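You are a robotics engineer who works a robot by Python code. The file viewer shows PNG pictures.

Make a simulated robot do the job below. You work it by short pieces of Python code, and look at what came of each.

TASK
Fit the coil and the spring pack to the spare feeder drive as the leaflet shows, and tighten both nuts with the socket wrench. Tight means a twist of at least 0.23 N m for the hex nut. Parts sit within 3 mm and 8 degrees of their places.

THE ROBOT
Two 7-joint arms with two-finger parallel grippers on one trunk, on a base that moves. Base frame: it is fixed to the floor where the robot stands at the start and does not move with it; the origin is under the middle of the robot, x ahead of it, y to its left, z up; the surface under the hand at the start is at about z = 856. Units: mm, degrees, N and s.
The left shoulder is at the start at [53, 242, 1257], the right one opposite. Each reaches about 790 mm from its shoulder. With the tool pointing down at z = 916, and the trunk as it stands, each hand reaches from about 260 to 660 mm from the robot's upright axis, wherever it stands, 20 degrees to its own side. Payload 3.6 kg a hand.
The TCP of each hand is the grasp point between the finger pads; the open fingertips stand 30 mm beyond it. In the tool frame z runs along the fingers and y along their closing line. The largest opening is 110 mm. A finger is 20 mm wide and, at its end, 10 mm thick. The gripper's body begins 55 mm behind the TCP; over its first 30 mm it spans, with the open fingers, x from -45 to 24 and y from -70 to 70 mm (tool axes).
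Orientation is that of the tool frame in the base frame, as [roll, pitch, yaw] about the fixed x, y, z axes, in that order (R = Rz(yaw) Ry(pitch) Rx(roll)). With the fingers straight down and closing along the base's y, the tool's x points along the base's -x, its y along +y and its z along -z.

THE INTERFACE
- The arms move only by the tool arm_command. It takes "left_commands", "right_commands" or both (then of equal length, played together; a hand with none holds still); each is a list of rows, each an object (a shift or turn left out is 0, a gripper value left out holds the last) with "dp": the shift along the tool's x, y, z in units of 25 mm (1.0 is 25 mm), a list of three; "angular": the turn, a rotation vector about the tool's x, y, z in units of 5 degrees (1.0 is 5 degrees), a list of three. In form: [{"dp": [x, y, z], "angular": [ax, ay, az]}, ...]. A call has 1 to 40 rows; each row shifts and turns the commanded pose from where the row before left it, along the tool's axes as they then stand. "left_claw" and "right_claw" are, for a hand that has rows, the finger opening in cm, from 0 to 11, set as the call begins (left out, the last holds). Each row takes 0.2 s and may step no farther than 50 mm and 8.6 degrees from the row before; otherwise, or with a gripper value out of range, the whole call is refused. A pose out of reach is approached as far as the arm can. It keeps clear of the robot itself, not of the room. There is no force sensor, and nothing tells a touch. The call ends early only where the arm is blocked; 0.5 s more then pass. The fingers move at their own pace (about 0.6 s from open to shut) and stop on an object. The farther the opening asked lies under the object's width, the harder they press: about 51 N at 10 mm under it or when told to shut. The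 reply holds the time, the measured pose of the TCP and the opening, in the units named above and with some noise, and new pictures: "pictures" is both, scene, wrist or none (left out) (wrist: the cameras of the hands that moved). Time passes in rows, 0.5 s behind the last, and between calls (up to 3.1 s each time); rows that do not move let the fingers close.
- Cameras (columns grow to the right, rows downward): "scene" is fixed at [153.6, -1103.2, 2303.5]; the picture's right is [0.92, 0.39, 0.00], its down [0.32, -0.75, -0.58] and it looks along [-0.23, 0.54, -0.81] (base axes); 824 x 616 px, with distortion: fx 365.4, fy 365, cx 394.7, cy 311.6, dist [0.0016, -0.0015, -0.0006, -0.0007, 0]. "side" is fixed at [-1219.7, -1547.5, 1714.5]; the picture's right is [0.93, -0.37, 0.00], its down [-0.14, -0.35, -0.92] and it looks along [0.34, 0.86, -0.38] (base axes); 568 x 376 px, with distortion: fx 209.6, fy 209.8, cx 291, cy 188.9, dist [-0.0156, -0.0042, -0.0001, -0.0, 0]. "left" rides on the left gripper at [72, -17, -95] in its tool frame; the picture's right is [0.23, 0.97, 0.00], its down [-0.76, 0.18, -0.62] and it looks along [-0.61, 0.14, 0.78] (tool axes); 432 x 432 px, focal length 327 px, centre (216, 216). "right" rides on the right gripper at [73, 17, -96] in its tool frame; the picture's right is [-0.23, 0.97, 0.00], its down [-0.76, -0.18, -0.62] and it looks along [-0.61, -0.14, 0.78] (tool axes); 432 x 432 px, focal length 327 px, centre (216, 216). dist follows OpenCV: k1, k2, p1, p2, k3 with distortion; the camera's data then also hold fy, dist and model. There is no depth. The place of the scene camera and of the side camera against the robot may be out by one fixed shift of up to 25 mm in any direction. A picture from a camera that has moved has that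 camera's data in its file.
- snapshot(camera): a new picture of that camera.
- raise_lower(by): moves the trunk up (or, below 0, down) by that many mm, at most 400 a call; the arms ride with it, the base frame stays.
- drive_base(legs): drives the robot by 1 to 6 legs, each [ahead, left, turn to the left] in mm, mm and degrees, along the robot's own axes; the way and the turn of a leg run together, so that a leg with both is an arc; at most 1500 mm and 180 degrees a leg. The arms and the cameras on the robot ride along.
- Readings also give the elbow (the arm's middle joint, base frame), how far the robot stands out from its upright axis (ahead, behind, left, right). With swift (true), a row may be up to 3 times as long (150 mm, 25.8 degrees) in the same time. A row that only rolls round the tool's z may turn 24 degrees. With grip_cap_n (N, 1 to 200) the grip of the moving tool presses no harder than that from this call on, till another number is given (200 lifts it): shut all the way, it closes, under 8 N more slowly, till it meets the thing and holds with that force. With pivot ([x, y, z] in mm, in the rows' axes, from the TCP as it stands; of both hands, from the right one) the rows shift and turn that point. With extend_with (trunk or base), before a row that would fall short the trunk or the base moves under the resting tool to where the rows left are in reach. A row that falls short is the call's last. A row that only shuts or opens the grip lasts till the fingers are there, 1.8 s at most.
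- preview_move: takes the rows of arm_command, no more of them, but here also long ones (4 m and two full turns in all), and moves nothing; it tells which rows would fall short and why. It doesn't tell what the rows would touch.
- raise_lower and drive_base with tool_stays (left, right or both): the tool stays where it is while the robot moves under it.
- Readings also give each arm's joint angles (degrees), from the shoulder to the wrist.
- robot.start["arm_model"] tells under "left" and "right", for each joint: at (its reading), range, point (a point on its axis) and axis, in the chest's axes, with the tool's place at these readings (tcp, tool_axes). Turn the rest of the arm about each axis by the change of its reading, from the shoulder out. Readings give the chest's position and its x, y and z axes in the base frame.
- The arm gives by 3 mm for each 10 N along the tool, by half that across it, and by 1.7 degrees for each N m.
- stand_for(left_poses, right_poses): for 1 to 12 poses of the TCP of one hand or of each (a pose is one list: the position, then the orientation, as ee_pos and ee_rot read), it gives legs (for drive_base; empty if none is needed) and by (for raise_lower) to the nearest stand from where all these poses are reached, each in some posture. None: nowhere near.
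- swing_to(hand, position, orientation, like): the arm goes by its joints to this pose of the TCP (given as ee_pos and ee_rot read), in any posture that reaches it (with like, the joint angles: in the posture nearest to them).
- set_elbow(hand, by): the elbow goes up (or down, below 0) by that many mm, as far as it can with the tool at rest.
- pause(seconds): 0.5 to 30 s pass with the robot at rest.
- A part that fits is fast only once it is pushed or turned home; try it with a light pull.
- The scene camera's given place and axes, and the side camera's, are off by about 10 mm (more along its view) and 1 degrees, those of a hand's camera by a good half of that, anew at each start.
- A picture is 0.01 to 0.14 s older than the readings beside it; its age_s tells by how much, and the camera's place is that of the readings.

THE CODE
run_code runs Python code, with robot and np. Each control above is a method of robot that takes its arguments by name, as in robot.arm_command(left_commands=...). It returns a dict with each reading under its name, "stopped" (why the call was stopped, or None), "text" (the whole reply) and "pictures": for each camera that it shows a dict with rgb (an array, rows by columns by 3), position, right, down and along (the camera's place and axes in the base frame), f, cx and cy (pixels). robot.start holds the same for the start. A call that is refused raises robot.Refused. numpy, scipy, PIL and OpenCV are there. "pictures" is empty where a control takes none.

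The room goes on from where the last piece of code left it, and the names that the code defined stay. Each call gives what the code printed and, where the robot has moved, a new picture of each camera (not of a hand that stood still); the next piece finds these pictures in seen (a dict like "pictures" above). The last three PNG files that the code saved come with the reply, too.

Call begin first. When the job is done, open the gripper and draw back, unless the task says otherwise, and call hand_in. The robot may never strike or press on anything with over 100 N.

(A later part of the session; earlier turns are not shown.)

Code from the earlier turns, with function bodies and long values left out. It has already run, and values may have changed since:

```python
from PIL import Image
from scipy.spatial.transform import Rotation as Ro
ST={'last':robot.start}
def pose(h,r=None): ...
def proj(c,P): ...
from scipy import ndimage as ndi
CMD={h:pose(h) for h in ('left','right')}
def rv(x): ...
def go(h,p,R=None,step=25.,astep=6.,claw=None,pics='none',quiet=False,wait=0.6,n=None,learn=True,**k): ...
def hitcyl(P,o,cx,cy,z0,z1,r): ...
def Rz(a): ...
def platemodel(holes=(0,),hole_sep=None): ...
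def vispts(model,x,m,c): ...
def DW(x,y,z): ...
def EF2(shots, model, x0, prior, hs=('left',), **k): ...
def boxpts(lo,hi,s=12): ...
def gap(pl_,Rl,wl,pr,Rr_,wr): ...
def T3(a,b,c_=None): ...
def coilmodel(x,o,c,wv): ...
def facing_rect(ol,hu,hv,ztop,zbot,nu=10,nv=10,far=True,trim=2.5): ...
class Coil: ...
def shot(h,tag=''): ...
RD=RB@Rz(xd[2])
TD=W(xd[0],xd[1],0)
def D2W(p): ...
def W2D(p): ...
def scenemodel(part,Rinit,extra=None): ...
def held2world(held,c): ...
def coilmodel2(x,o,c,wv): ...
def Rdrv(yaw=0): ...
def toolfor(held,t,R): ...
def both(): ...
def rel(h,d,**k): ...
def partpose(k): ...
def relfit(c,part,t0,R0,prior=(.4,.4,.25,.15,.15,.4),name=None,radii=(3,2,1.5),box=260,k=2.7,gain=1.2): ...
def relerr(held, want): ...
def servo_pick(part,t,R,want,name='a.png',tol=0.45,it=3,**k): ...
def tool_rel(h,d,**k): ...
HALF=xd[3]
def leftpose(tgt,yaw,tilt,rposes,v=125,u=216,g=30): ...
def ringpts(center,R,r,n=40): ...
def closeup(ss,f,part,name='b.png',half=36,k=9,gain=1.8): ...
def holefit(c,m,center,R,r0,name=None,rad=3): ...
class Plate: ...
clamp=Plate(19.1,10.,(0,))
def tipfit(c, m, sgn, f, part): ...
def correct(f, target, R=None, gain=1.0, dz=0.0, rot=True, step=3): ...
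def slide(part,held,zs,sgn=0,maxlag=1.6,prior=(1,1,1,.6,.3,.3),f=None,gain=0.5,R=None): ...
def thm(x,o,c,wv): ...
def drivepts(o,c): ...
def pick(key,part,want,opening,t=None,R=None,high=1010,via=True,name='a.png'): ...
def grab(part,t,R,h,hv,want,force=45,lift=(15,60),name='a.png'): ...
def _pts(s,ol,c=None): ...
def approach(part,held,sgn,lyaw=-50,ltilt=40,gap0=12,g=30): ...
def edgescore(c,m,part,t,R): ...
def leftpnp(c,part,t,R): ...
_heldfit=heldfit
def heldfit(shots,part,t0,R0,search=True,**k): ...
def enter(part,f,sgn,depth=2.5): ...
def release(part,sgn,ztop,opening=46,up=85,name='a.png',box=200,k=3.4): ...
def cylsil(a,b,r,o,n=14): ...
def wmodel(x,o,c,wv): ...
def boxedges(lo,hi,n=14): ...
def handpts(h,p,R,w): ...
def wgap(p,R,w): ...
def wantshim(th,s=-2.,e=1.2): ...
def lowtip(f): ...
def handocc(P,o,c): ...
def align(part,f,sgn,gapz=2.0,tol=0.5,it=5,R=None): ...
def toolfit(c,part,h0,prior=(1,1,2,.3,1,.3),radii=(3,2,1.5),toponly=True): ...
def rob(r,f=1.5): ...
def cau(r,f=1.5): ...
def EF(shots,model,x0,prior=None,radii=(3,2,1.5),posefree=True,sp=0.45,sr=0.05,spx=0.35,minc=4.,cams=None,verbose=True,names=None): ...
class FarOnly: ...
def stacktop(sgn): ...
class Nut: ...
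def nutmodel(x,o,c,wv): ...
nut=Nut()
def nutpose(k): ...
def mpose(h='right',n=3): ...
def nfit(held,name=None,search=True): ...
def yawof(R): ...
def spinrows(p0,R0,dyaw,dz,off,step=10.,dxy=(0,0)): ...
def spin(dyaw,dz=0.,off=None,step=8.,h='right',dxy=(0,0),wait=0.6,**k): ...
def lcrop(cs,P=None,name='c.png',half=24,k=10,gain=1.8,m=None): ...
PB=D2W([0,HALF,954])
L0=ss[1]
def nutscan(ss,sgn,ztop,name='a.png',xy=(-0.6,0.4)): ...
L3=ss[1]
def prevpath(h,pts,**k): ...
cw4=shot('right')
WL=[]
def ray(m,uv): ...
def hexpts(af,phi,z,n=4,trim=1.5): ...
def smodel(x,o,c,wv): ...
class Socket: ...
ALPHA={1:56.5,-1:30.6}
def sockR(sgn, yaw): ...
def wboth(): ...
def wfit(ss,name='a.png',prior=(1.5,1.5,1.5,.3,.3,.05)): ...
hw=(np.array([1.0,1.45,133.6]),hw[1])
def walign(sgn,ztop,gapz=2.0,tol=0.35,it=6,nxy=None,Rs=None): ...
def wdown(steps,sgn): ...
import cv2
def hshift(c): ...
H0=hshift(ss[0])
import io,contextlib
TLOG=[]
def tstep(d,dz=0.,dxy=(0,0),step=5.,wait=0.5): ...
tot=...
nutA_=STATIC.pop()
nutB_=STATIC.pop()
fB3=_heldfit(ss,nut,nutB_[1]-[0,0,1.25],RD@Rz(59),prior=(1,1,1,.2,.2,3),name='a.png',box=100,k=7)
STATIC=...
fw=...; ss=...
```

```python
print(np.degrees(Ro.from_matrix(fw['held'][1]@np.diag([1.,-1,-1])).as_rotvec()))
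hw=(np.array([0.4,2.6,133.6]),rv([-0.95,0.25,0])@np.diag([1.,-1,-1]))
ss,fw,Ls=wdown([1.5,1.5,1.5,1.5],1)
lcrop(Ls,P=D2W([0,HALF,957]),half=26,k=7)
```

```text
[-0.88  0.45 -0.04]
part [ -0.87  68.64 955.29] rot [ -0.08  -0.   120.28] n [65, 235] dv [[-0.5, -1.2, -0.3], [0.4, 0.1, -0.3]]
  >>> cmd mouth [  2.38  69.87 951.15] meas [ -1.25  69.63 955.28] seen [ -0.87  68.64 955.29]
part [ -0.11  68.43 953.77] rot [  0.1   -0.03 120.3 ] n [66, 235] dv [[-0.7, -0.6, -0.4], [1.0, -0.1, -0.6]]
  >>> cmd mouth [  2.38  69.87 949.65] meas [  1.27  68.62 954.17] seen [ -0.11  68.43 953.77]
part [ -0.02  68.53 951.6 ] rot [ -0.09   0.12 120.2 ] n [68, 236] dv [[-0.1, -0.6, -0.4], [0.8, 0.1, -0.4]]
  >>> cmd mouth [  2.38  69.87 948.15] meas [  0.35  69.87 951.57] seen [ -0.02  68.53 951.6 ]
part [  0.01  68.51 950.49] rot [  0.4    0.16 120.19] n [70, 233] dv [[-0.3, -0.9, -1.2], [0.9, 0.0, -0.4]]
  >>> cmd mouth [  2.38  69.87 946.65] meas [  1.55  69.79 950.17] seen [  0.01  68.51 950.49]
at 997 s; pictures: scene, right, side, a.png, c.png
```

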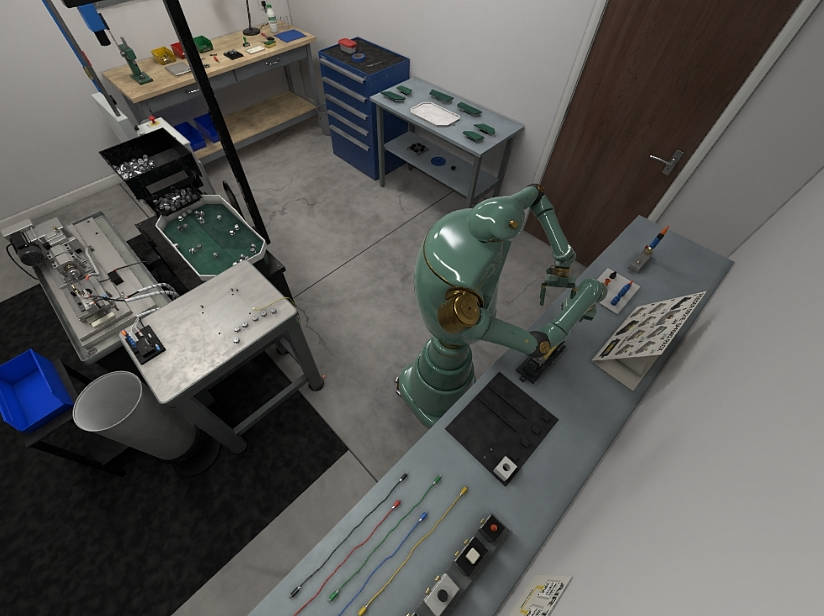

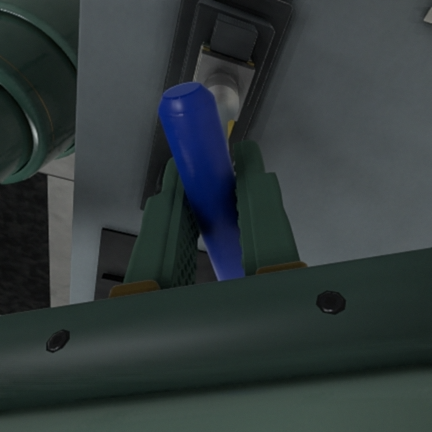

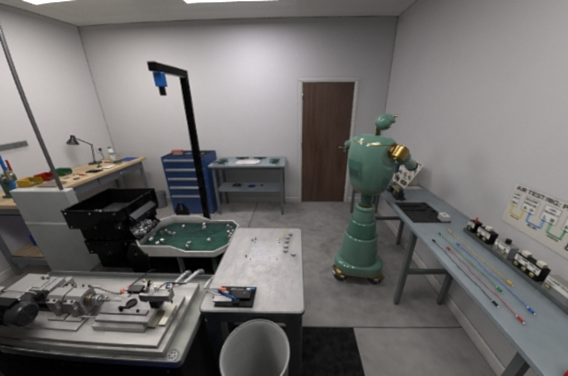

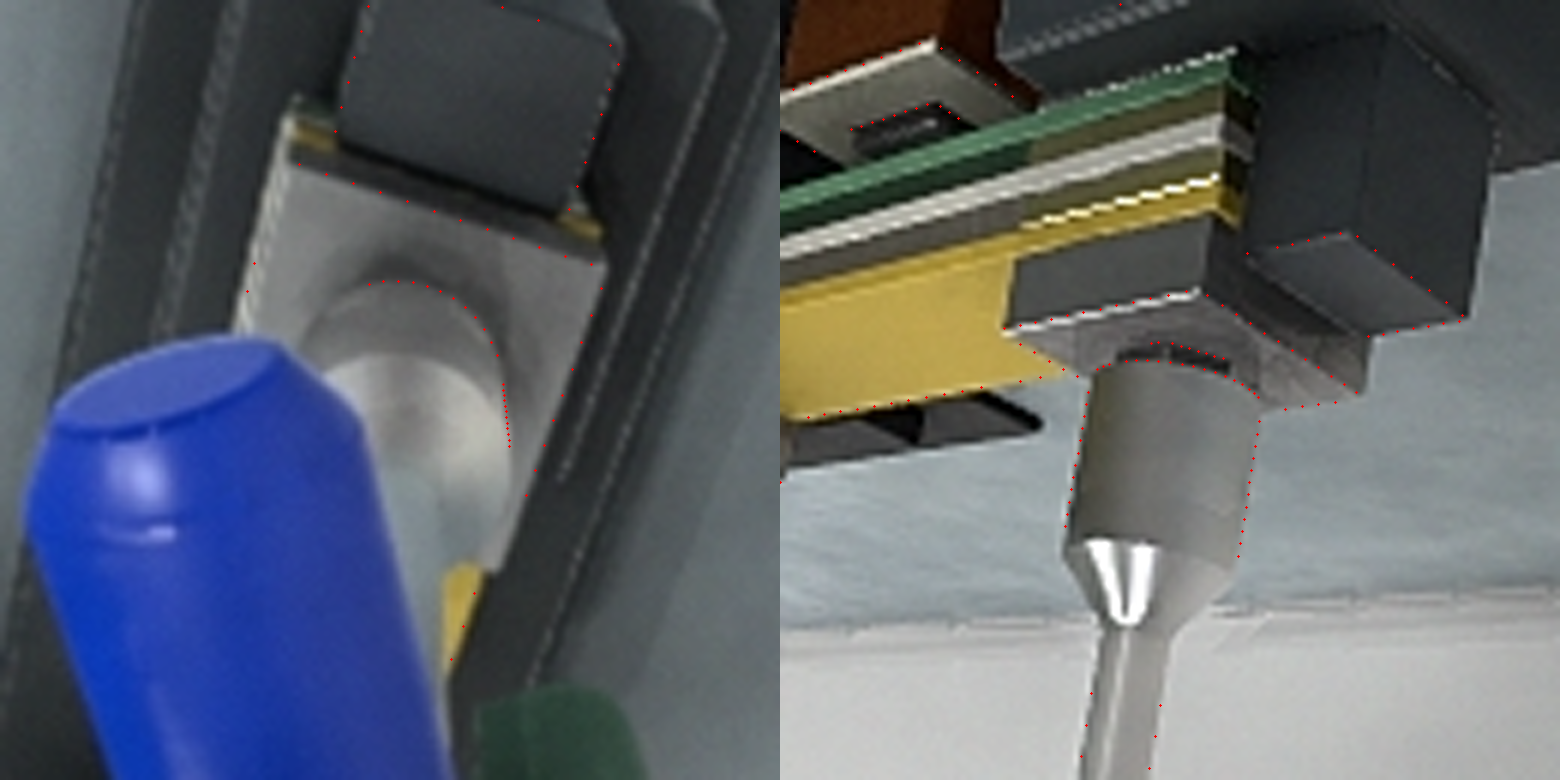

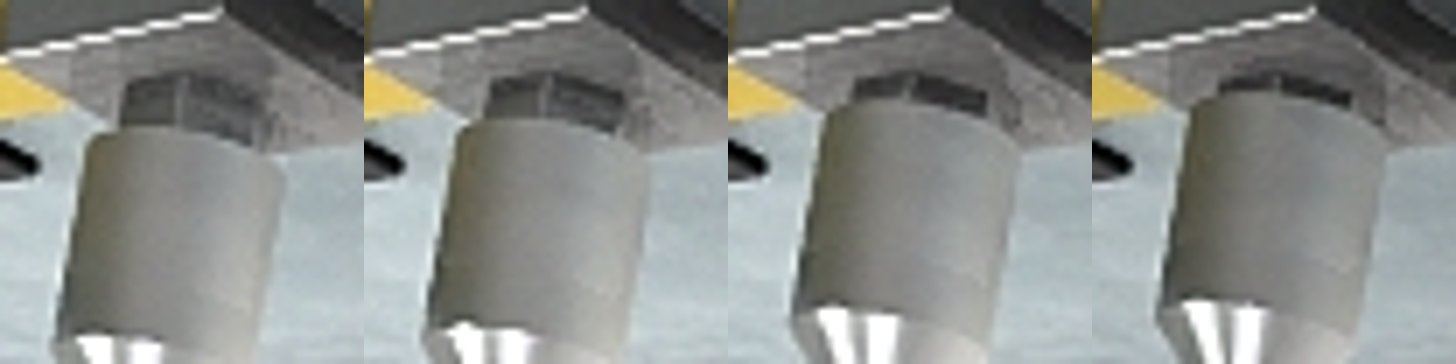

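```python
ss,fw,Ls=wdown([1.4,1.2],1)
H0=hshift(ss[0]); print('H0',H0)
tot=0
while tot<300:
    lag,hs,w=tstep(-5,dz=0.0,dxy=(-0.03,-0.05) if tot<180 else (0,0)); tot+=5
    if not ST['ok'] or lag>0.8 or abs(hs)>2.2 or w>18.3: break
print(tot)
```

```text
part [ -0.13  68.44 948.97] rot [  0.19   0.24 120.29] n [63, 227] dv [[-0.3, 0.6, -0.7], [0.9, -0.3, -0.4]]
  >>> cmd mouth [  2.38  69.87 945.25] meas [  0.35  68.6  950.47] seen [ -0.13  68.44 948.97]
part [  0.05  68.37 947.35] rot [  0.33  -0.09 120.31] n [67, 221] dv [[-1.3, 0.4, -1.4], [0.5, -0.1, -0.4]]
  >>> cmd mouth [  2.38  69.87 944.05] meas [  1.14  68.34 948.28] seen [  0.05  68.37 947.35]
H0 189.42311641063532
yaw -64.8 lag 0.26 handle 0.20 px w 17.6 mouth [  1.   68.5 948.9] tilt [0.  0.5] j7 -154.1 j6 -135.6
yaw -69.8 lag 0.56 handle 0.41 px w 17.6 mouth [  1.   68.8 948.9] tilt [0.3 0.4] j7 -149.6 j6 -135.0
yaw -74.8 lag 0.56 handle 0.61 px w 17.6 mouth [  1.1  68.7 948.9] tilt [0.2 0.5] j7 -144.9 j6 -134.5
yaw -79.8 lag 0.46 handle 0.73 px w 17.6 mouth [  1.3  68.5 948.9] tilt [0.2 0.5] j7 -140.0 j6 -133.9
yaw -84.8 lag 0.36 handle 0.81 px w 17.6 mouth [  2.3  68.7 947.2] tilt [0.4 0.3] j7 -135.0 j6 -133.2
yaw -89.8 lag 0.26 handle 0.87 px w 17.6 mouth [  2.2  68.8 947.4] tilt [0.3 0.2] j7 -129.7 j6 -132.8
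yaw -94.8 lag 0.26 handle 0.86 px w 17.6 mouth [  0.6  68.8 947.4] tilt [0.1 0.1] j7 -124.8 j6 -132.2
yaw -99.8 lag 0.46 handle 0.83 px w 17.6 mouth [  0.7  68.6 947.4] tilt [-0.  0.] j7 -119.7 j6 -133.0
yaw -104.8 lag 0.56 handle 0.66 px w 17.6 mouth [ -0.5  68.5 947.4] tilt [0.  0.2] j7 -114.8 j6 -132.5
yaw -109.8 lag 0.36 handle 0.60 px w 17.6 mouth [ -0.4  68.6 947.4] tilt [0.  0.1] j7 -109.9 j6 -131.9
yaw -114.8 lag 0.36 handle 0.56 px w 17.6 mouth [ -0.7  68.8 948.7] tilt [0.1 0.4] j7 -105.0 j6 -131.4
yaw -119.8 lag 0.36 handle 0.58 px w 17.6 mouth [ -0.7  67.6 947.7] tilt [-0.1  0.4] j7 -100.4 j6 -130.9
yaw -124.8 lag 0.36 handle 0.56 px w 17.6 mouth [ -0.7  67.9 947.7] tilt [0.  0.3] j7 -95.6 j6 -130.3
yaw -129.8 lag 0.26 handle 0.57 px w 17.6 mouth [ -0.9  67.7 947.7] tilt [0.1 0.3] j7 -90.4 j6 -129.6
yaw -134.8 lag 0.36 handle 0.59 px w 17.6 mouth [ -0.8  69.9 948.2] tilt [0.3 0.2] j7 -85.9 j6 -128.9
yaw -139.8 lag 0.26 handle 0.61 px w 17.6 mouth [ -0.7  69.9 948.2] tilt [0.4 0.2] j7 -81.0 j6 -128.3
yaw -144.8 lag 0.46 handle 0.57 px w 17.6 mouth [ -0.7  70.  948.3] tilt [0.3 0.2] j7 -76.5 j6 -127.8
yaw -149.8 lag 0.26 handle 0.57 px w 17.6 mouth [ -0.1  68.  948.6] tilt [0.2 0.4] j7 -71.4 j6 -127.3
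yaw -154.8 lag 0.16 handle 0.60 px w 17.6 mouth [  0.7  68.4 948.3] tilt [0.6 0.4] j7 -66.3 j6 -127.9
yaw -159.8 lag 0.36 handle 0.68 px w 17.6 mouth [  0.7  68.2 948.4] tilt [0.4 0.3] j7 -61.5 j6 -127.4
yaw -164.8 lag 0.56 handle 0.68 px w 17.6 mouth [ -0.4  68.6 948.9] tilt [0.  0.3] j7 -56.8 j6 -127.0
yaw -169.8 lag 0.36 handle 0.74 px w 17.6 mouth [ -0.6  68.3 948.9] tilt [0.1 0.3] j7 -51.7 j6 -126.4
yaw -174.8 lag 0.26 handle 0.74 px w 17.6 mouth [ -0.5  68.6 948.9] tilt [0.1 0.4] j7 -46.8 j6 -125.9
yaw -179.8 lag 0.46 handle 0.82 px w 17.6 mouth [ -0.6  69.  948.9] tilt [0.2 0.3] j7 -42.0 j6 -125.3
yaw 175.2 lag 0.26 handle 0.71 px w 17.6 mouth [ -0.7  68.9 948.9] tilt [0.2 0.5] j7 -37.1 j6 -124.8
yaw 170.2 lag 0.46 handle 0.78 px w 17.6 mouth [ -1.   69.  948.8] tilt [0.3 0.5] j7 -32.3 j6 -124.2
yaw 165.2 lag 0.36 handle 0.67 px w 17.6 mouth [ -1.4  68.4 948.8] tilt [0.2 0.4] j7 -27.0 j6 -123.7
yaw 160.2 lag 0.26 handle 0.80 px w 17.6 mouth [ -1.7  69.5 948.4] tilt [0.2 0.3] j7 -22.2 j6 -123.0
yaw 155.2 lag 0.46 handle 0.90 px w 17.6 mouth [ -1.5  68.6 947.2] tilt [0.5 0.5] j7 -17.6 j6 -122.4
yaw 150.2 lag 0.46 handle 0.89 px w 17.6 mouth [ -0.9  68.4 947.2] tilt [0.3 0.2] j7 -12.5 j6 -121.9
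yaw 145.2 lag 0.36 handle 0.99 px w 17.6 mouth [ -1.3  68.3 947.2] tilt [0.5 0.4] j7 -7.6 j6 -121.3
yaw 140.2 lag 0.47 handle 1.03 px w 17.6 mouth [ -1.8  67.1 947.7] tilt [0.3 0.5] j7 -2.8 j6 -120.9
yaw 135.2 lag 0.27 handle 1.04 px w 17.6 mouth [ -0.3  68.2 947.4] tilt [0.2 0.4] j7 2.5 j6 -120.5
yaw 130.2 lag 0.17 handle 1.23 px w 17.6 mouth [ -2.   67.8 947.3] tilt [0.2 0.6] j7 8.1 j6 -121.7
yaw 125.2 lag 0.57 handle 1.23 px w 17.6 mouth [ -2.   68.  947.3] tilt [0.2 0.5] j7 12.5 j6 -121.1
yaw 120.2 lag 0.27 handle 1.18 px w 17.6 mouth [ -2.1  68.1 947.3] tilt [0.3 0.6] j7 17.7 j6 -120.5
yaw 115.2 lag 0.47 handle 1.18 px w 17.6 mouth [ -1.7  67.2 947.7] tilt [0.3 0.3] j7 22.6 j6 -119.9
yaw 110.2 lag 0.27 handle 1.16 px w 17.6 mouth [ -1.9  67.  947.7] tilt [0.3 0.4] j7 27.7 j6 -119.5
yaw 105.2 lag 0.67 handle 1.10 px w 17.6 mouth [ -1.8  67.1 947.6] tilt [0.4 0.3] j7 32.4 j6 -118.9
yaw 100.2 lag 0.17 handle 1.10 px w 17.6 mouth [ -1.8  67.2 947.7] tilt [0.3 0.6] j7 37.5 j6 -118.4
yaw 95.2 lag 0.47 handle 1.08 px w 17.6 mouth [ -2.2  67.5 947.6] tilt [0.5 0.5] j7 42.3 j6 -117.8
yaw 90.2 lag 0.37 handle 1.12 px w 17.6 mouth [ -2.1  66.4 948.2] tilt [0.3 0.3] j7 47.5 j6 -117.2
yaw 85.2 lag 0.36 handle 1.12 px w 17.6 mouth [ -1.5  66.5 948.2] tilt [0.  0.2] j7 52.4 j6 -116.9
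yaw 80.2 lag 0.47 handle 1.09 px w 17.6 mouth [ -3.   67.7 947.7] tilt [0.2 0.2] j7 57.1 j6 -116.3
yaw 75.2 lag 0.47 handle 1.13 px w 17.6 mouth [ -1.6  67.8 947.8] tilt [0.2 0.2] j7 62.1 j6 -115.6
yaw 70.2 lag 0.36 handle 1.13 px w 17.6 mouth [ -1.5  68.2 947.7] tilt [0.2 0.1] j7 67.1 j6 -115.2
yaw 65.2 lag 0.57 handle 1.17 px w 17.6 mouth [ -1.7  68.4 947.7] tilt [0.3 0.3] j7 71.8 j6 -114.5
yaw 60.2 lag 0.46 handle 1.17 px w 17.6 mouth [ -1.7  67.9 947.9] tilt [0.1 0.2] j7 76.7 j6 -114.0
yaw 55.2 lag 0.47 handle 1.16 px w 17.6 mouth [ -1.8  68.4 947.5] tilt [0.4 0.3] j7 81.4 j6 -113.3
yaw 50.2 lag 0.27 handle 1.20 px w 17.6 mouth [ -1.8  68.  947.5] tilt [0.5 0.4] j7 86.4 j6 -112.8
yaw 45.2 lag 0.47 handle 1.15 px w 17.6 mouth [ -1.2  68.3 947.8] tilt [0.2 0.3] j7 91.6 j6 -113.5
yaw 40.2 lag 0.57 handle 1.12 px w 17.6 mouth [ -1.4  68.5 947.7] tilt [0.3 0.5] j7 96.3 j6 -113.0
yaw 35.2 lag 0.47 handle 1.05 px w 17.6 mouth [ -1.5  68.7 947.7] tilt [0.3 0.3] j7 101.3 j6 -112.4
yaw 30.2 lag 0.16 handle 1.04 px w 17.6 mouth [ -1.4  68.7 947.7] tilt [0.3 0.4] j7 106.3 j6 -111.8
yaw 25.2 lag 0.37 handle 0.99 px w 17.6 mouth [ -1.6  69.  947.7] tilt [0.4 0.3] j7 111.1 j6 -111.1
yaw 20.2 lag 0.47 handle 0.98 px w 17.6 mouth [ -1.9  68.  947.7] tilt [0.4 0.3] j7 115.8 j6 -110.6
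yaw 15.2 lag 0.47 handle 0.93 px w 17.6 mouth [ -2.2  68.  947.7] tilt [0.7 0.4] j7 120.5 j6 -109.7
yaw 10.2 lag 0.46 handle 0.98 px w 17.6 mouth [ -2.1  67.9 947.7] tilt [0.4 0.5] j7 125.3 j6 -109.3
yaw 5.2 lag 0.46 handle 1.06 px w 17.6 mouth [ -2.3  68.1 947.7] tilt [0.4 0.3] j7 130.3 j6 -108.6
yaw 0.2 lag 0.26 handle 1.08 px w 17.6 mouth [ -2.2  68.  947.7] tilt [0.3 0.3] j7 134.9 j6 -108.0
300
at 1064 s; pictures: scene, right, side, a.png
```

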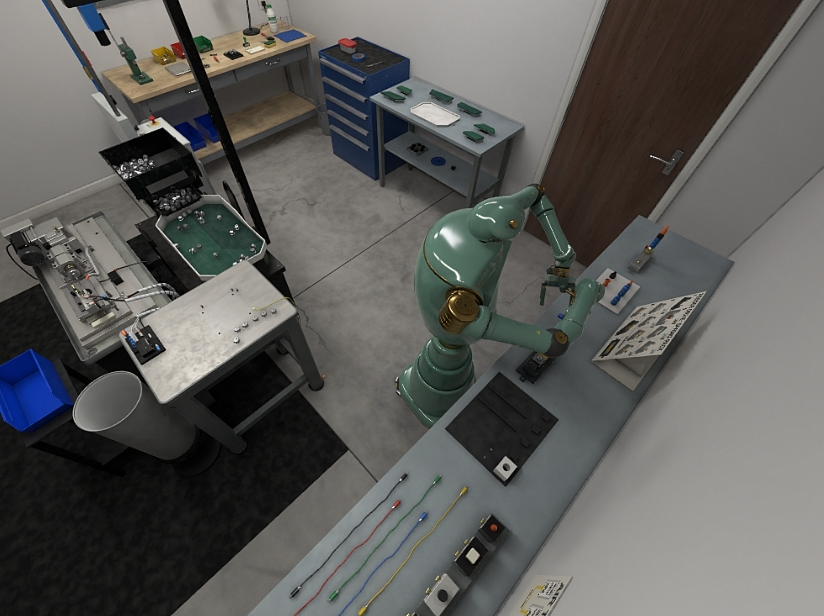

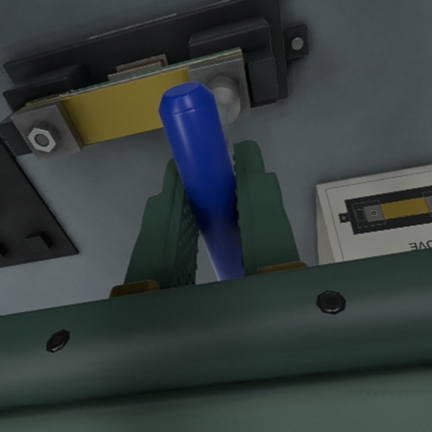

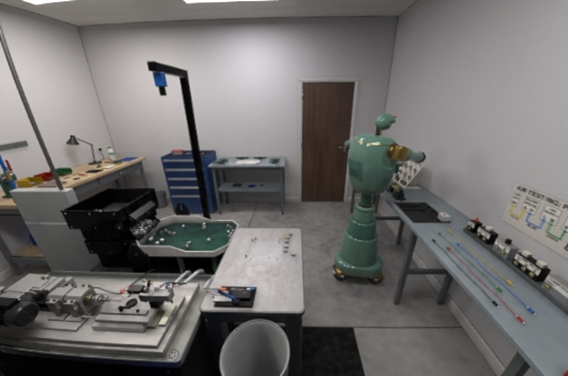

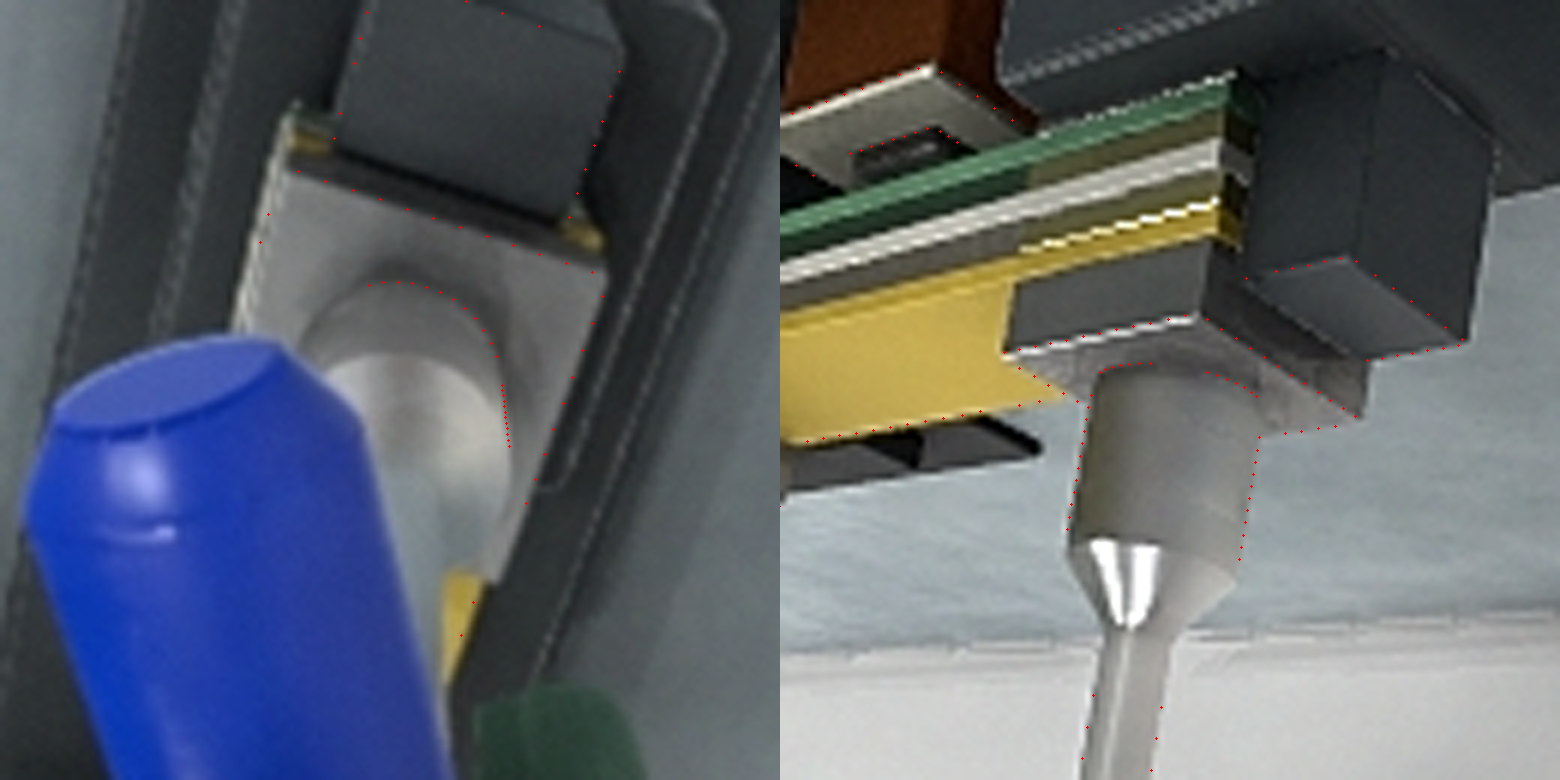

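```python
for i in range(5):
    lag,hs,w=tstep(-5)
    if not ST['ok'] or lag>0.8 or abs(hs)>2.2 or w>18.3: break
else:
    LB3=None
    spin(2,off=hw[0])
    rel('right',[0,0,12],step=3,quiet=True); rel('right',[0,0,60],step=12,quiet=True)
    spin(139.7,off=hw[0],step=8)
    ss=wboth(); nutA_=STATIC.pop(); nutB_=STATIC.pop()
    fB4=_heldfit(ss,nut,nutB_[1]-[0,0,1.0],RD@Rz(59.8-325+3+300),prior=(1,1,1,.2,.2,3),name='a.png',box=100,k=7)
    STATIC+= [(nut,np.r_[nutB_[1][:2],fB4['t'][2]],RD@Rz(np.degrees(Ro.from_matrix(RD.T@fB4['R']).as_rotvec())[2]),True),nutA_]
    print(hshift(ss[0]))
    LB4=ss[1]
    lcrop([L0,L3,ss[1]],P=PB)
```

```text
yaw -4.8 lag 0.66 handle 1.13 px w 17.6 mouth [ -2.4  67.7 947.7] tilt [0.4 0.3] j7 139.7 j6 -107.2
yaw -9.8 lag 0.36 handle 1.05 px w 17.6 mouth [ -2.4  67.7 947.8] tilt [0.3 0.4] j7 144.6 j6 -106.7
yaw -14.8 lag 0.36 handle 0.95 px w 17.6 mouth [ -1.7  68.3 947.2] tilt [0.1 0.6] j7 149.0 j6 -106.4
yaw -19.8 lag 0.36 handle 0.61 px w 17.6 mouth [ -1.4  67.8 947.2] tilt [0.1 0.5] j7 153.9 j6 -105.6
yaw -24.8 lag 0.56 handle 0.52 px w 17.6 mouth [ -1.6  68.  947.2] tilt [-0.1  0.6] j7 158.8 j6 -106.4
yaw cmd -22.8 axis cmd [  1.3   68.07 944.05] meas [ -1.42  67.62 948.57] rerr [-0.01  0.53 -0.04] w 17.6 q [80, -7, -90, 71, 113, -106, 158]
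yaw cmd 116.9 axis cmd [   1.3    68.07 1016.05] meas [  -1.75   69.18 1021.89] rerr [0.12 0.22 0.17] w 17.6 q [72, -9, -67, 74, 115, -138, 33]
part [ -0.06  68.4  953.49] rot [-0.03 -0.11 37.95] n [78, 249] dv [[0.1, -1.0, -0.7], [0.3, 0.5, 0.3]]
190.7779788650223
at 1079 s; pictures: scene, right, side, a.png, c.png
```

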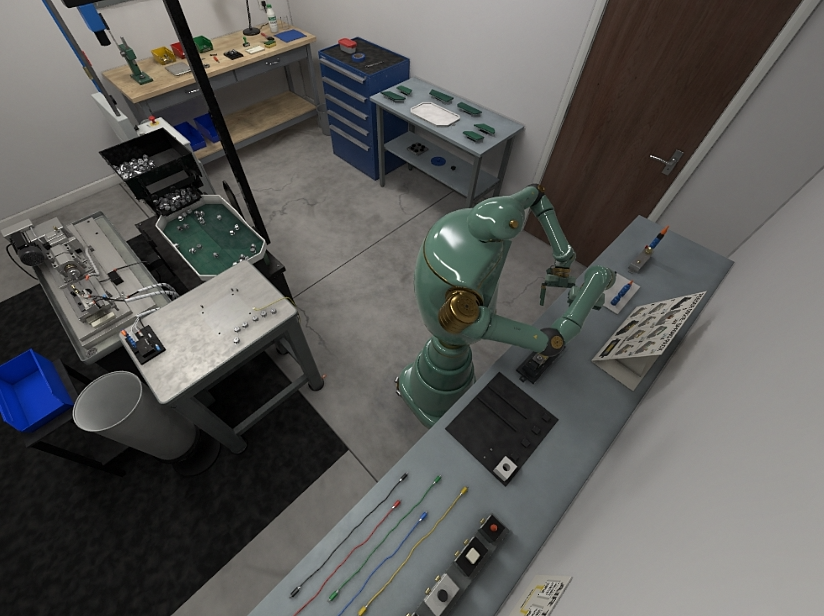

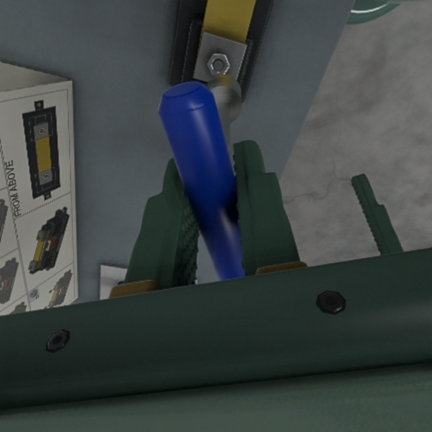

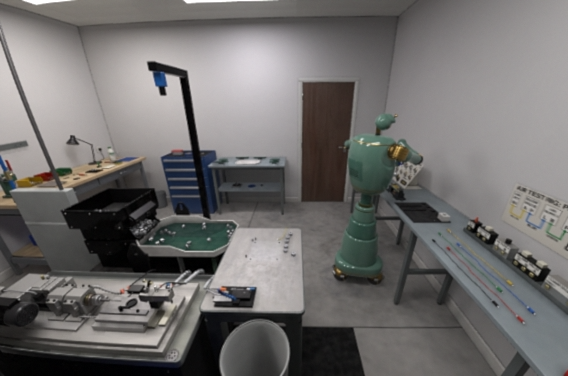

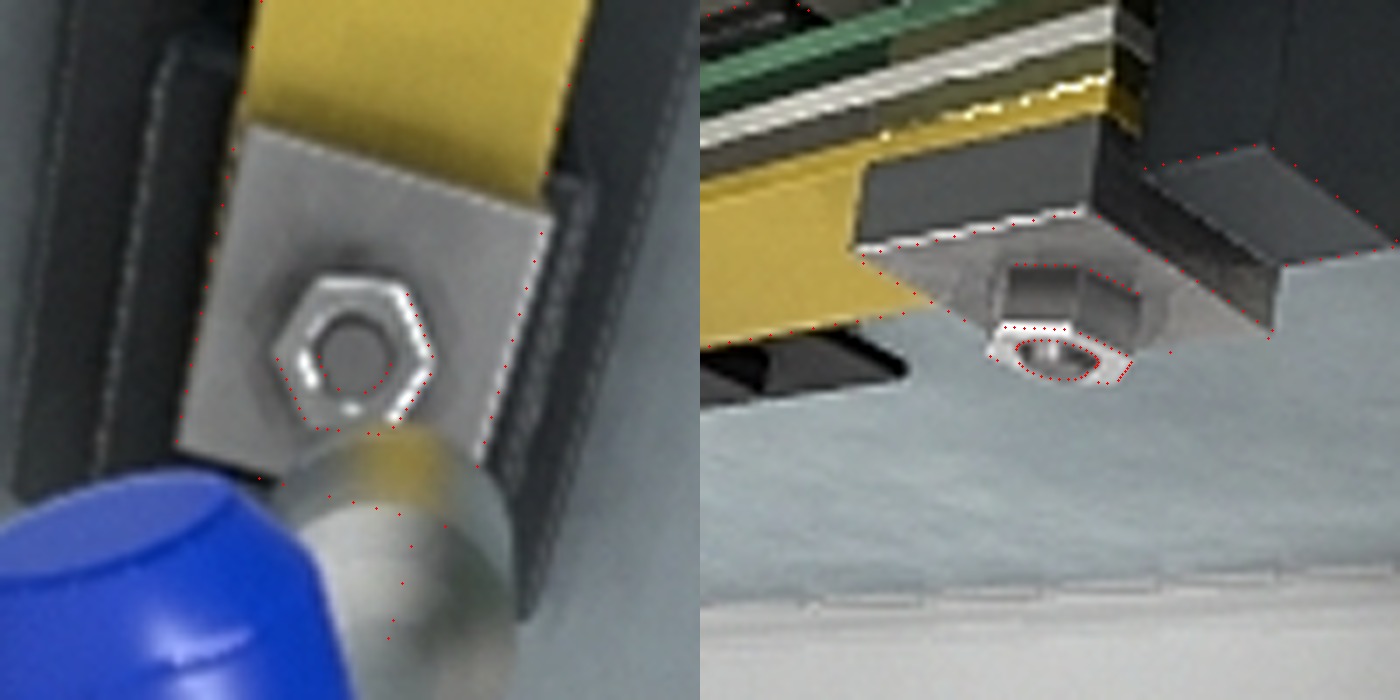

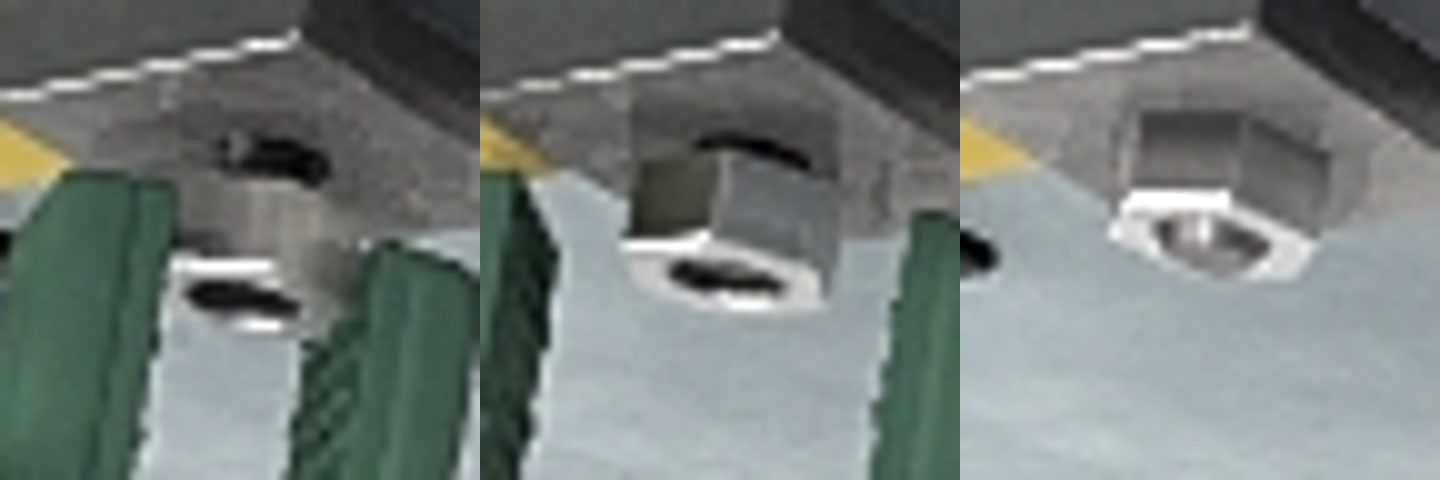

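```python
print(clamp.__dict__)
SV_=list(STATIC)
def platefit(ss,sgn,name='a.png',a0=0,z0=945.5):
    global STATIC
    i=8 if sgn>0 else 9; keep=STATIC[i]; STATIC[i]=(clamp,keep[1]+[0,0,-500],keep[2],False)
    class PL:
        th=clamp.th; holes=[0]
        def box(s): return clamp.box()
        def pts(s,ol,c=None):
            P,T,vis=clamp.pts(ol,c); vis=vis&(np.hypot(P[:,0],P[:,1])>12)&~hitcyl(P,ol,0,0,0,10,11)
            if c is not None and c['h']=='right' and 'wr' in c:
                pass
            return P,T,vis
    try: f=_heldfit(ss,PL(),np.r_[keep[1][:2],z0],RD@Rz(a0),prior=(.7,.7,1,.3,.3,4),name=name,box=110,k=7,radii=(3,2,1.5,1.2))
    finally: STATIC[i]=keep
    return f
# mask the socket in the right picture
m=fB4['cams'][0]; t0,R0=held2world(hw,ss[0]); SM=np.zeros((432,432),np.uint8)
for z in (0,8,16,24):
    uv=proj(m,ringpts(t0+R0[:,2]*z,R0,14,24)); cv2.fillPoly(SM,[np.round(uv).astype(np.int32)],1)
ss[0]['mask']=ss[0]['mask']|(SM>0)
fp=platefit(ss,1,a0=-3)
print('before',W2D(STATIC[8][1]),np.degrees(Ro.from_matrix(RD.T@STATIC[8][2]).as_rotvec()))
A=np.clip(L3['rgb'][60:170,110:290].astype(float)*1.8,0,255).astype(np.uint8); Bq=np.clip(ss[1]['rgb'][60:170,110:290].astype(float)*1.8,0,255).astype(np.uint8)
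Image.fromarray(np.vstack([A,Bq])).resize((180*7,220*7),Image.BICUBIC).save('b.png')
```

```text
{'hu': 19.1, 'hv': 19.1, 'th': 11.6, 'holes': (0,), 'rh': 5.55}
part [ -0.75  67.76 945.44] rot [ 0.2  -0.09 -2.34] n [61, 216] dv [[-0.3, -1.1, -1.0], [0.2, 0.1, 0.1]]
before [  0.05  68.36 945.79] [-0.37 -0.05 -0.6 ]
at 1079 s; pictures: a.png, b.png
```

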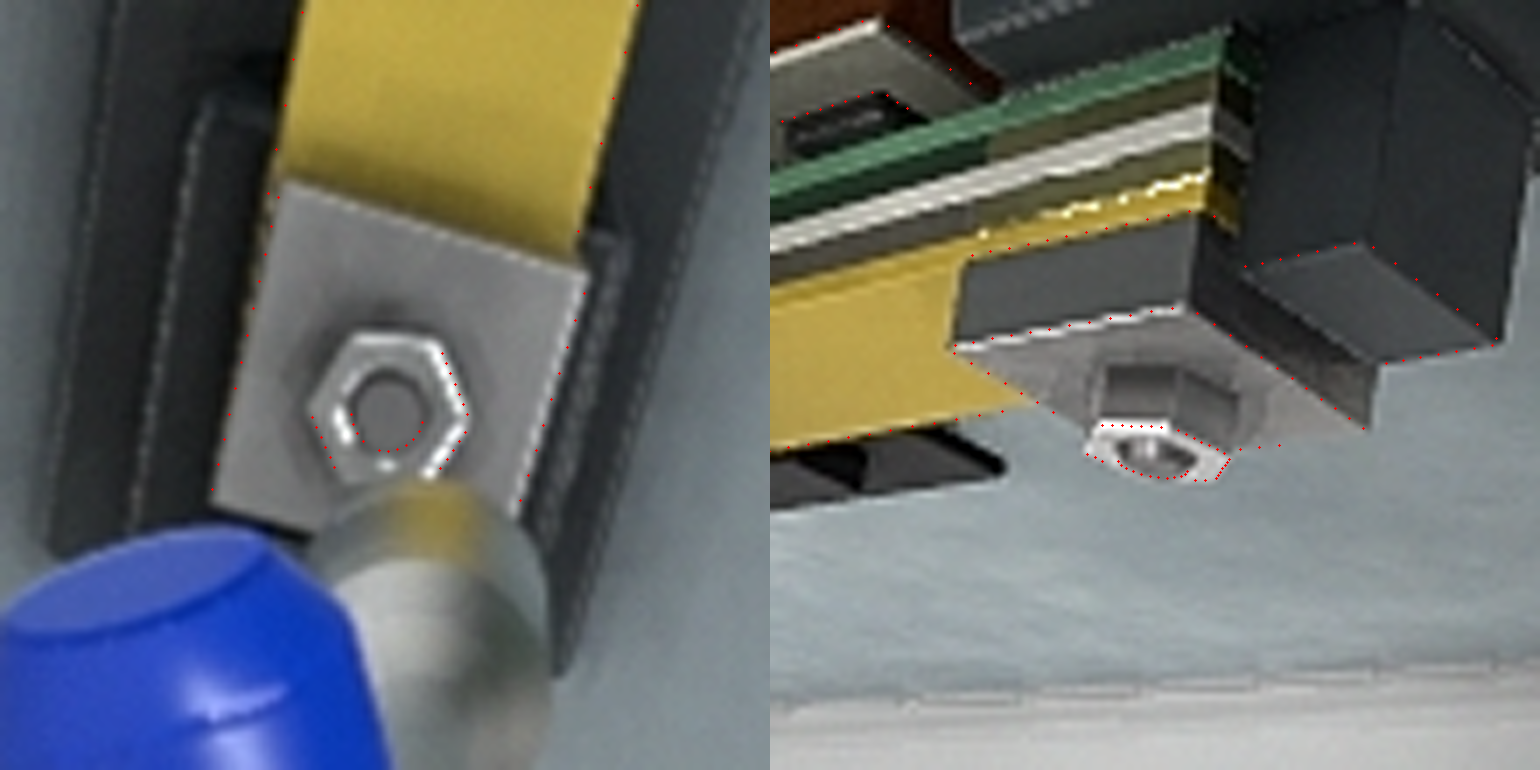

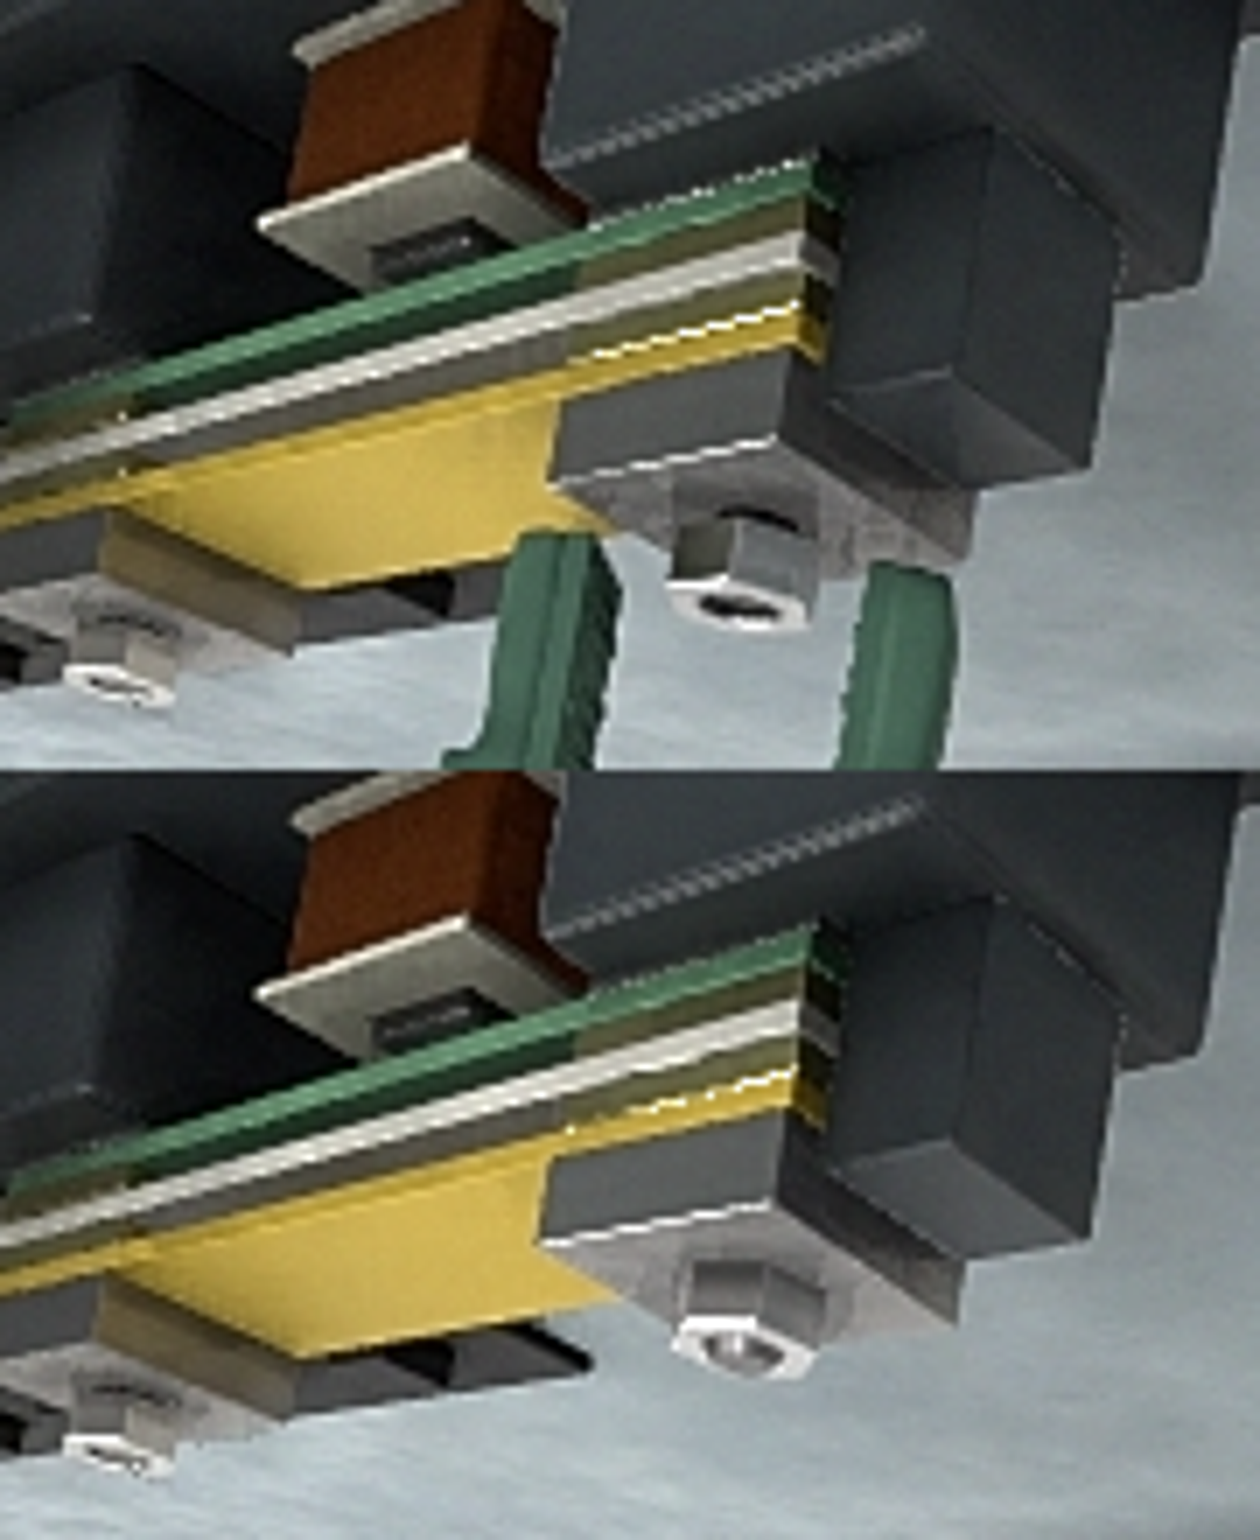

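```python
STATIC[8]=(clamp,fp['t'],RD@Rz(-2.3),True)
ALPHA[1]=37.9
rel('right',[0,0,-54],step=12,quiet=True)
spin(161.4,off=hw[0],step=8,dxy=(1.0,1.8))
ss,fw=walign(1,953.5,gapz=2.5,tol=0.45,it=4)
print(np.degrees(Ro.from_matrix(fw['held'][1]@np.diag([1.,-1,-1])).as_rotvec()))
```

```text
yaw cmd -81.7 axis cmd [  2.3   69.87 962.05] meas [  1.05  69.4  966.18] rerr [-0.06  0.31  0.16] w 17.6 q [64, -11, -64, 70, 104, -136, -135]
part [  0.28  69.3  965.97] rot [-0.5  -0.04 98.12] n [67, 265] dv [[-0.6, -0.2, -0.2], [0.5, 0.4, 0.2]]
   off [ 0.67  0.9  12.47] held [  0.36   3.41 133.15]
part [  1.11  67.08 955.57] rot [-0.55 -0.14 98.12] n [69, 244] dv [[-1.4, -0.8, -0.2], [0.3, 0.4, 0.1]]
   off [ 1.5  -1.32  2.07] held [ -1.16   4.63 134.17]
part [  0.08  67.47 955.64] rot [-0.51 -0.09 98.11] n [70, 236] dv [[-0.8, 0.4, 0.1], [0.4, 0.4, 0.4]]
   off [ 0.47 -0.92  2.14] held [ -1.1    4.6  134.01]
part [ -0.39  68.63 955.74] rot [-0.43 -0.16 98.14] n [72, 236] dv [[-0.7, -0.7, 0.2], [0.4, 0.3, 0.3]]
   off [0.01 0.23 2.24] held [ -1.07   4.6  133.85]
[-1.28  0.4  -0.  ]
at 1090 s; pictures: scene, right, side, a.png
```

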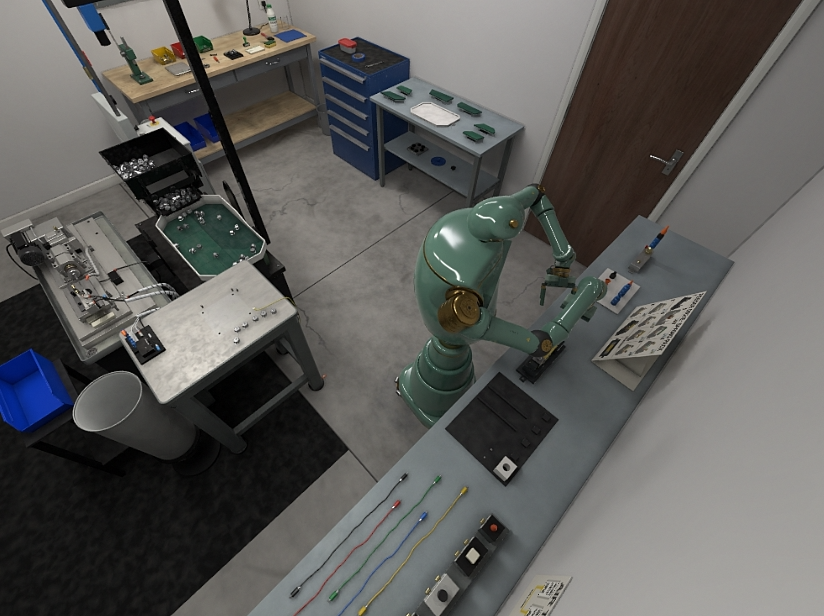

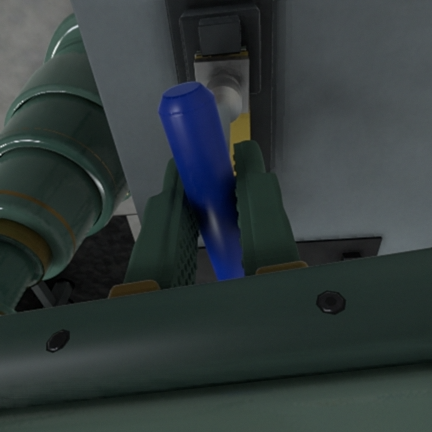

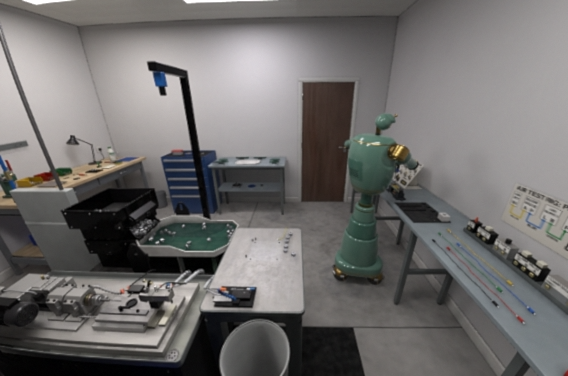

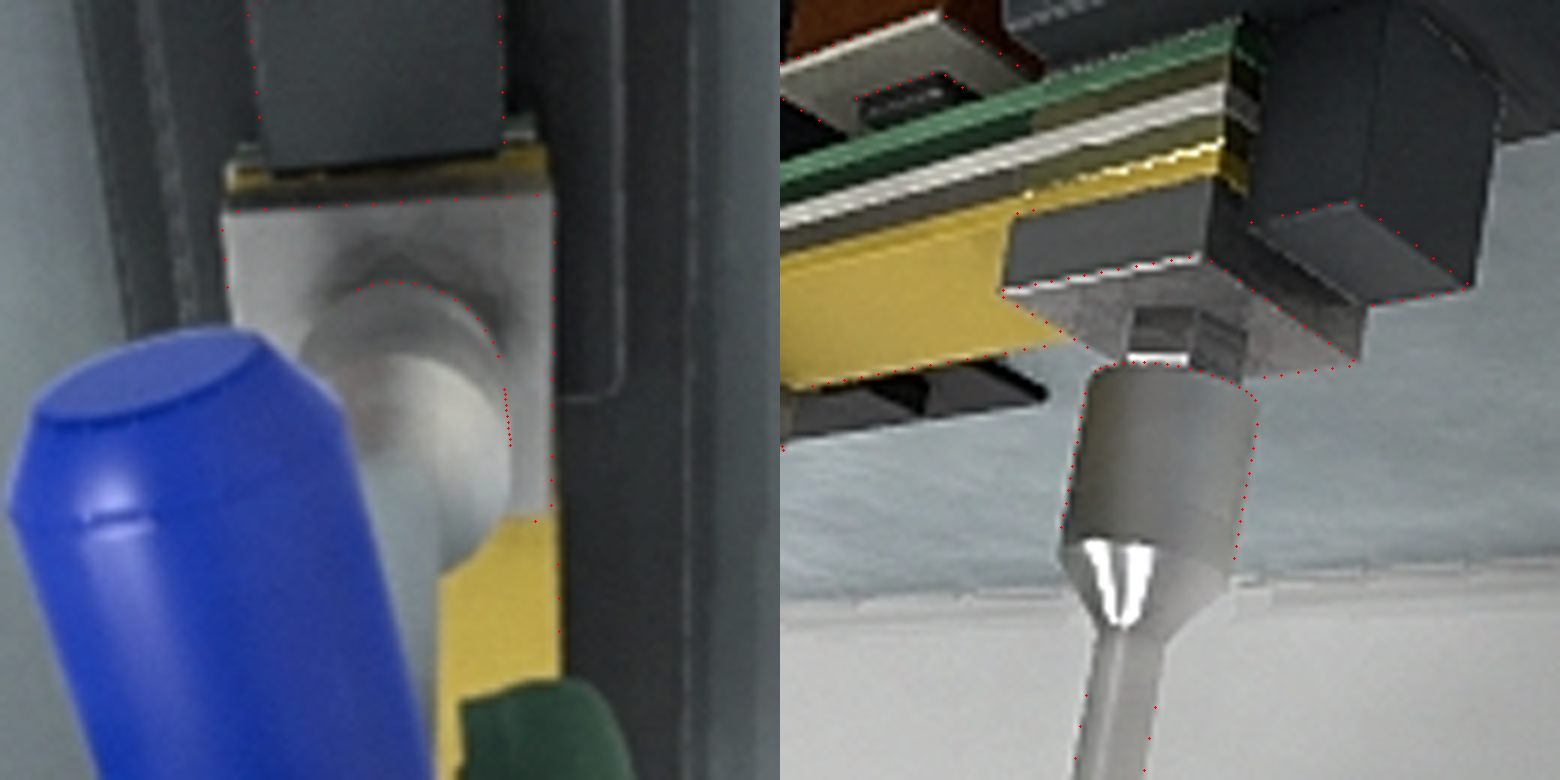

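```python
def sethw(t):
    global hw
    t=np.array(t,float); hw=(np.array([t[0],t[1],133.6]),rv([-np.degrees((t[1]-0.3)/133.6),np.degrees(t[0]/133.6),0])@np.diag([1.,-1,-1]))
def upright():
    # turn the hand about the socket mouth so that the wrench stands vertical
    p0,R0=CMD['right']; c=p0+R0@hw[0]; a=(R0@hw[1])[:,2]; ax=np.cross(a,[0,0,1.]); d=np.degrees(np.arcsin(np.linalg.norm(ax)))*ax/(np.linalg.norm(ax)+1e-12)
    R1=rv(d)@R0; print('upright by',d.round(2)); go('right',c-R1@hw[0],R1,step=1.5,astep=0.7,learn=False,quiet=True)
ims=[c['rgb'][60:160,150:260] for c in (WL[-1][1],TLOG[2][4],TLOG[18][4],TLOG[-1][4],ss[0])]
Image.fromarray(np.clip(np.hstack(ims)*1.5,0,255).astype(np.uint8)).resize((550*3,300),Image.BICUBIC).save('b.png')
sethw(fw['held'][0]); rel('right',[0,0,1.5],quiet=True); upright()
ss,fw=walign(1,953.5,gapz=2.5,tol=0.45,it=5)
print(np.degrees(Ro.from_matrix(fw['held'][1]@np.diag([1.,-1,-1])).as_rotvec()))
```

```text
upright by [ 1.2   0.96 -0.  ]
part [  0.77  68.9  957.98] rot [-0.04 -0.07 98.5 ] n [70, 251] dv [[-0.3, 0.4, -0.6], [0.6, 0.2, 0.1]]
   off [1.17 0.5  4.48] held [ -1.17   4.81 133.56]
part [ -0.26  68.24 956.81] rot [ 0.   -0.09 98.61] n [68, 243] dv [[0.0, -0.3, -0.5], [0.5, 0.3, 0.1]]
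   off [ 0.14 -0.16  3.31] held [ -1.3    4.82 134.05]
[-1.95 -0.4  -0.03]
at 1093 s; pictures: scene, right, side, b.png, a.png
```

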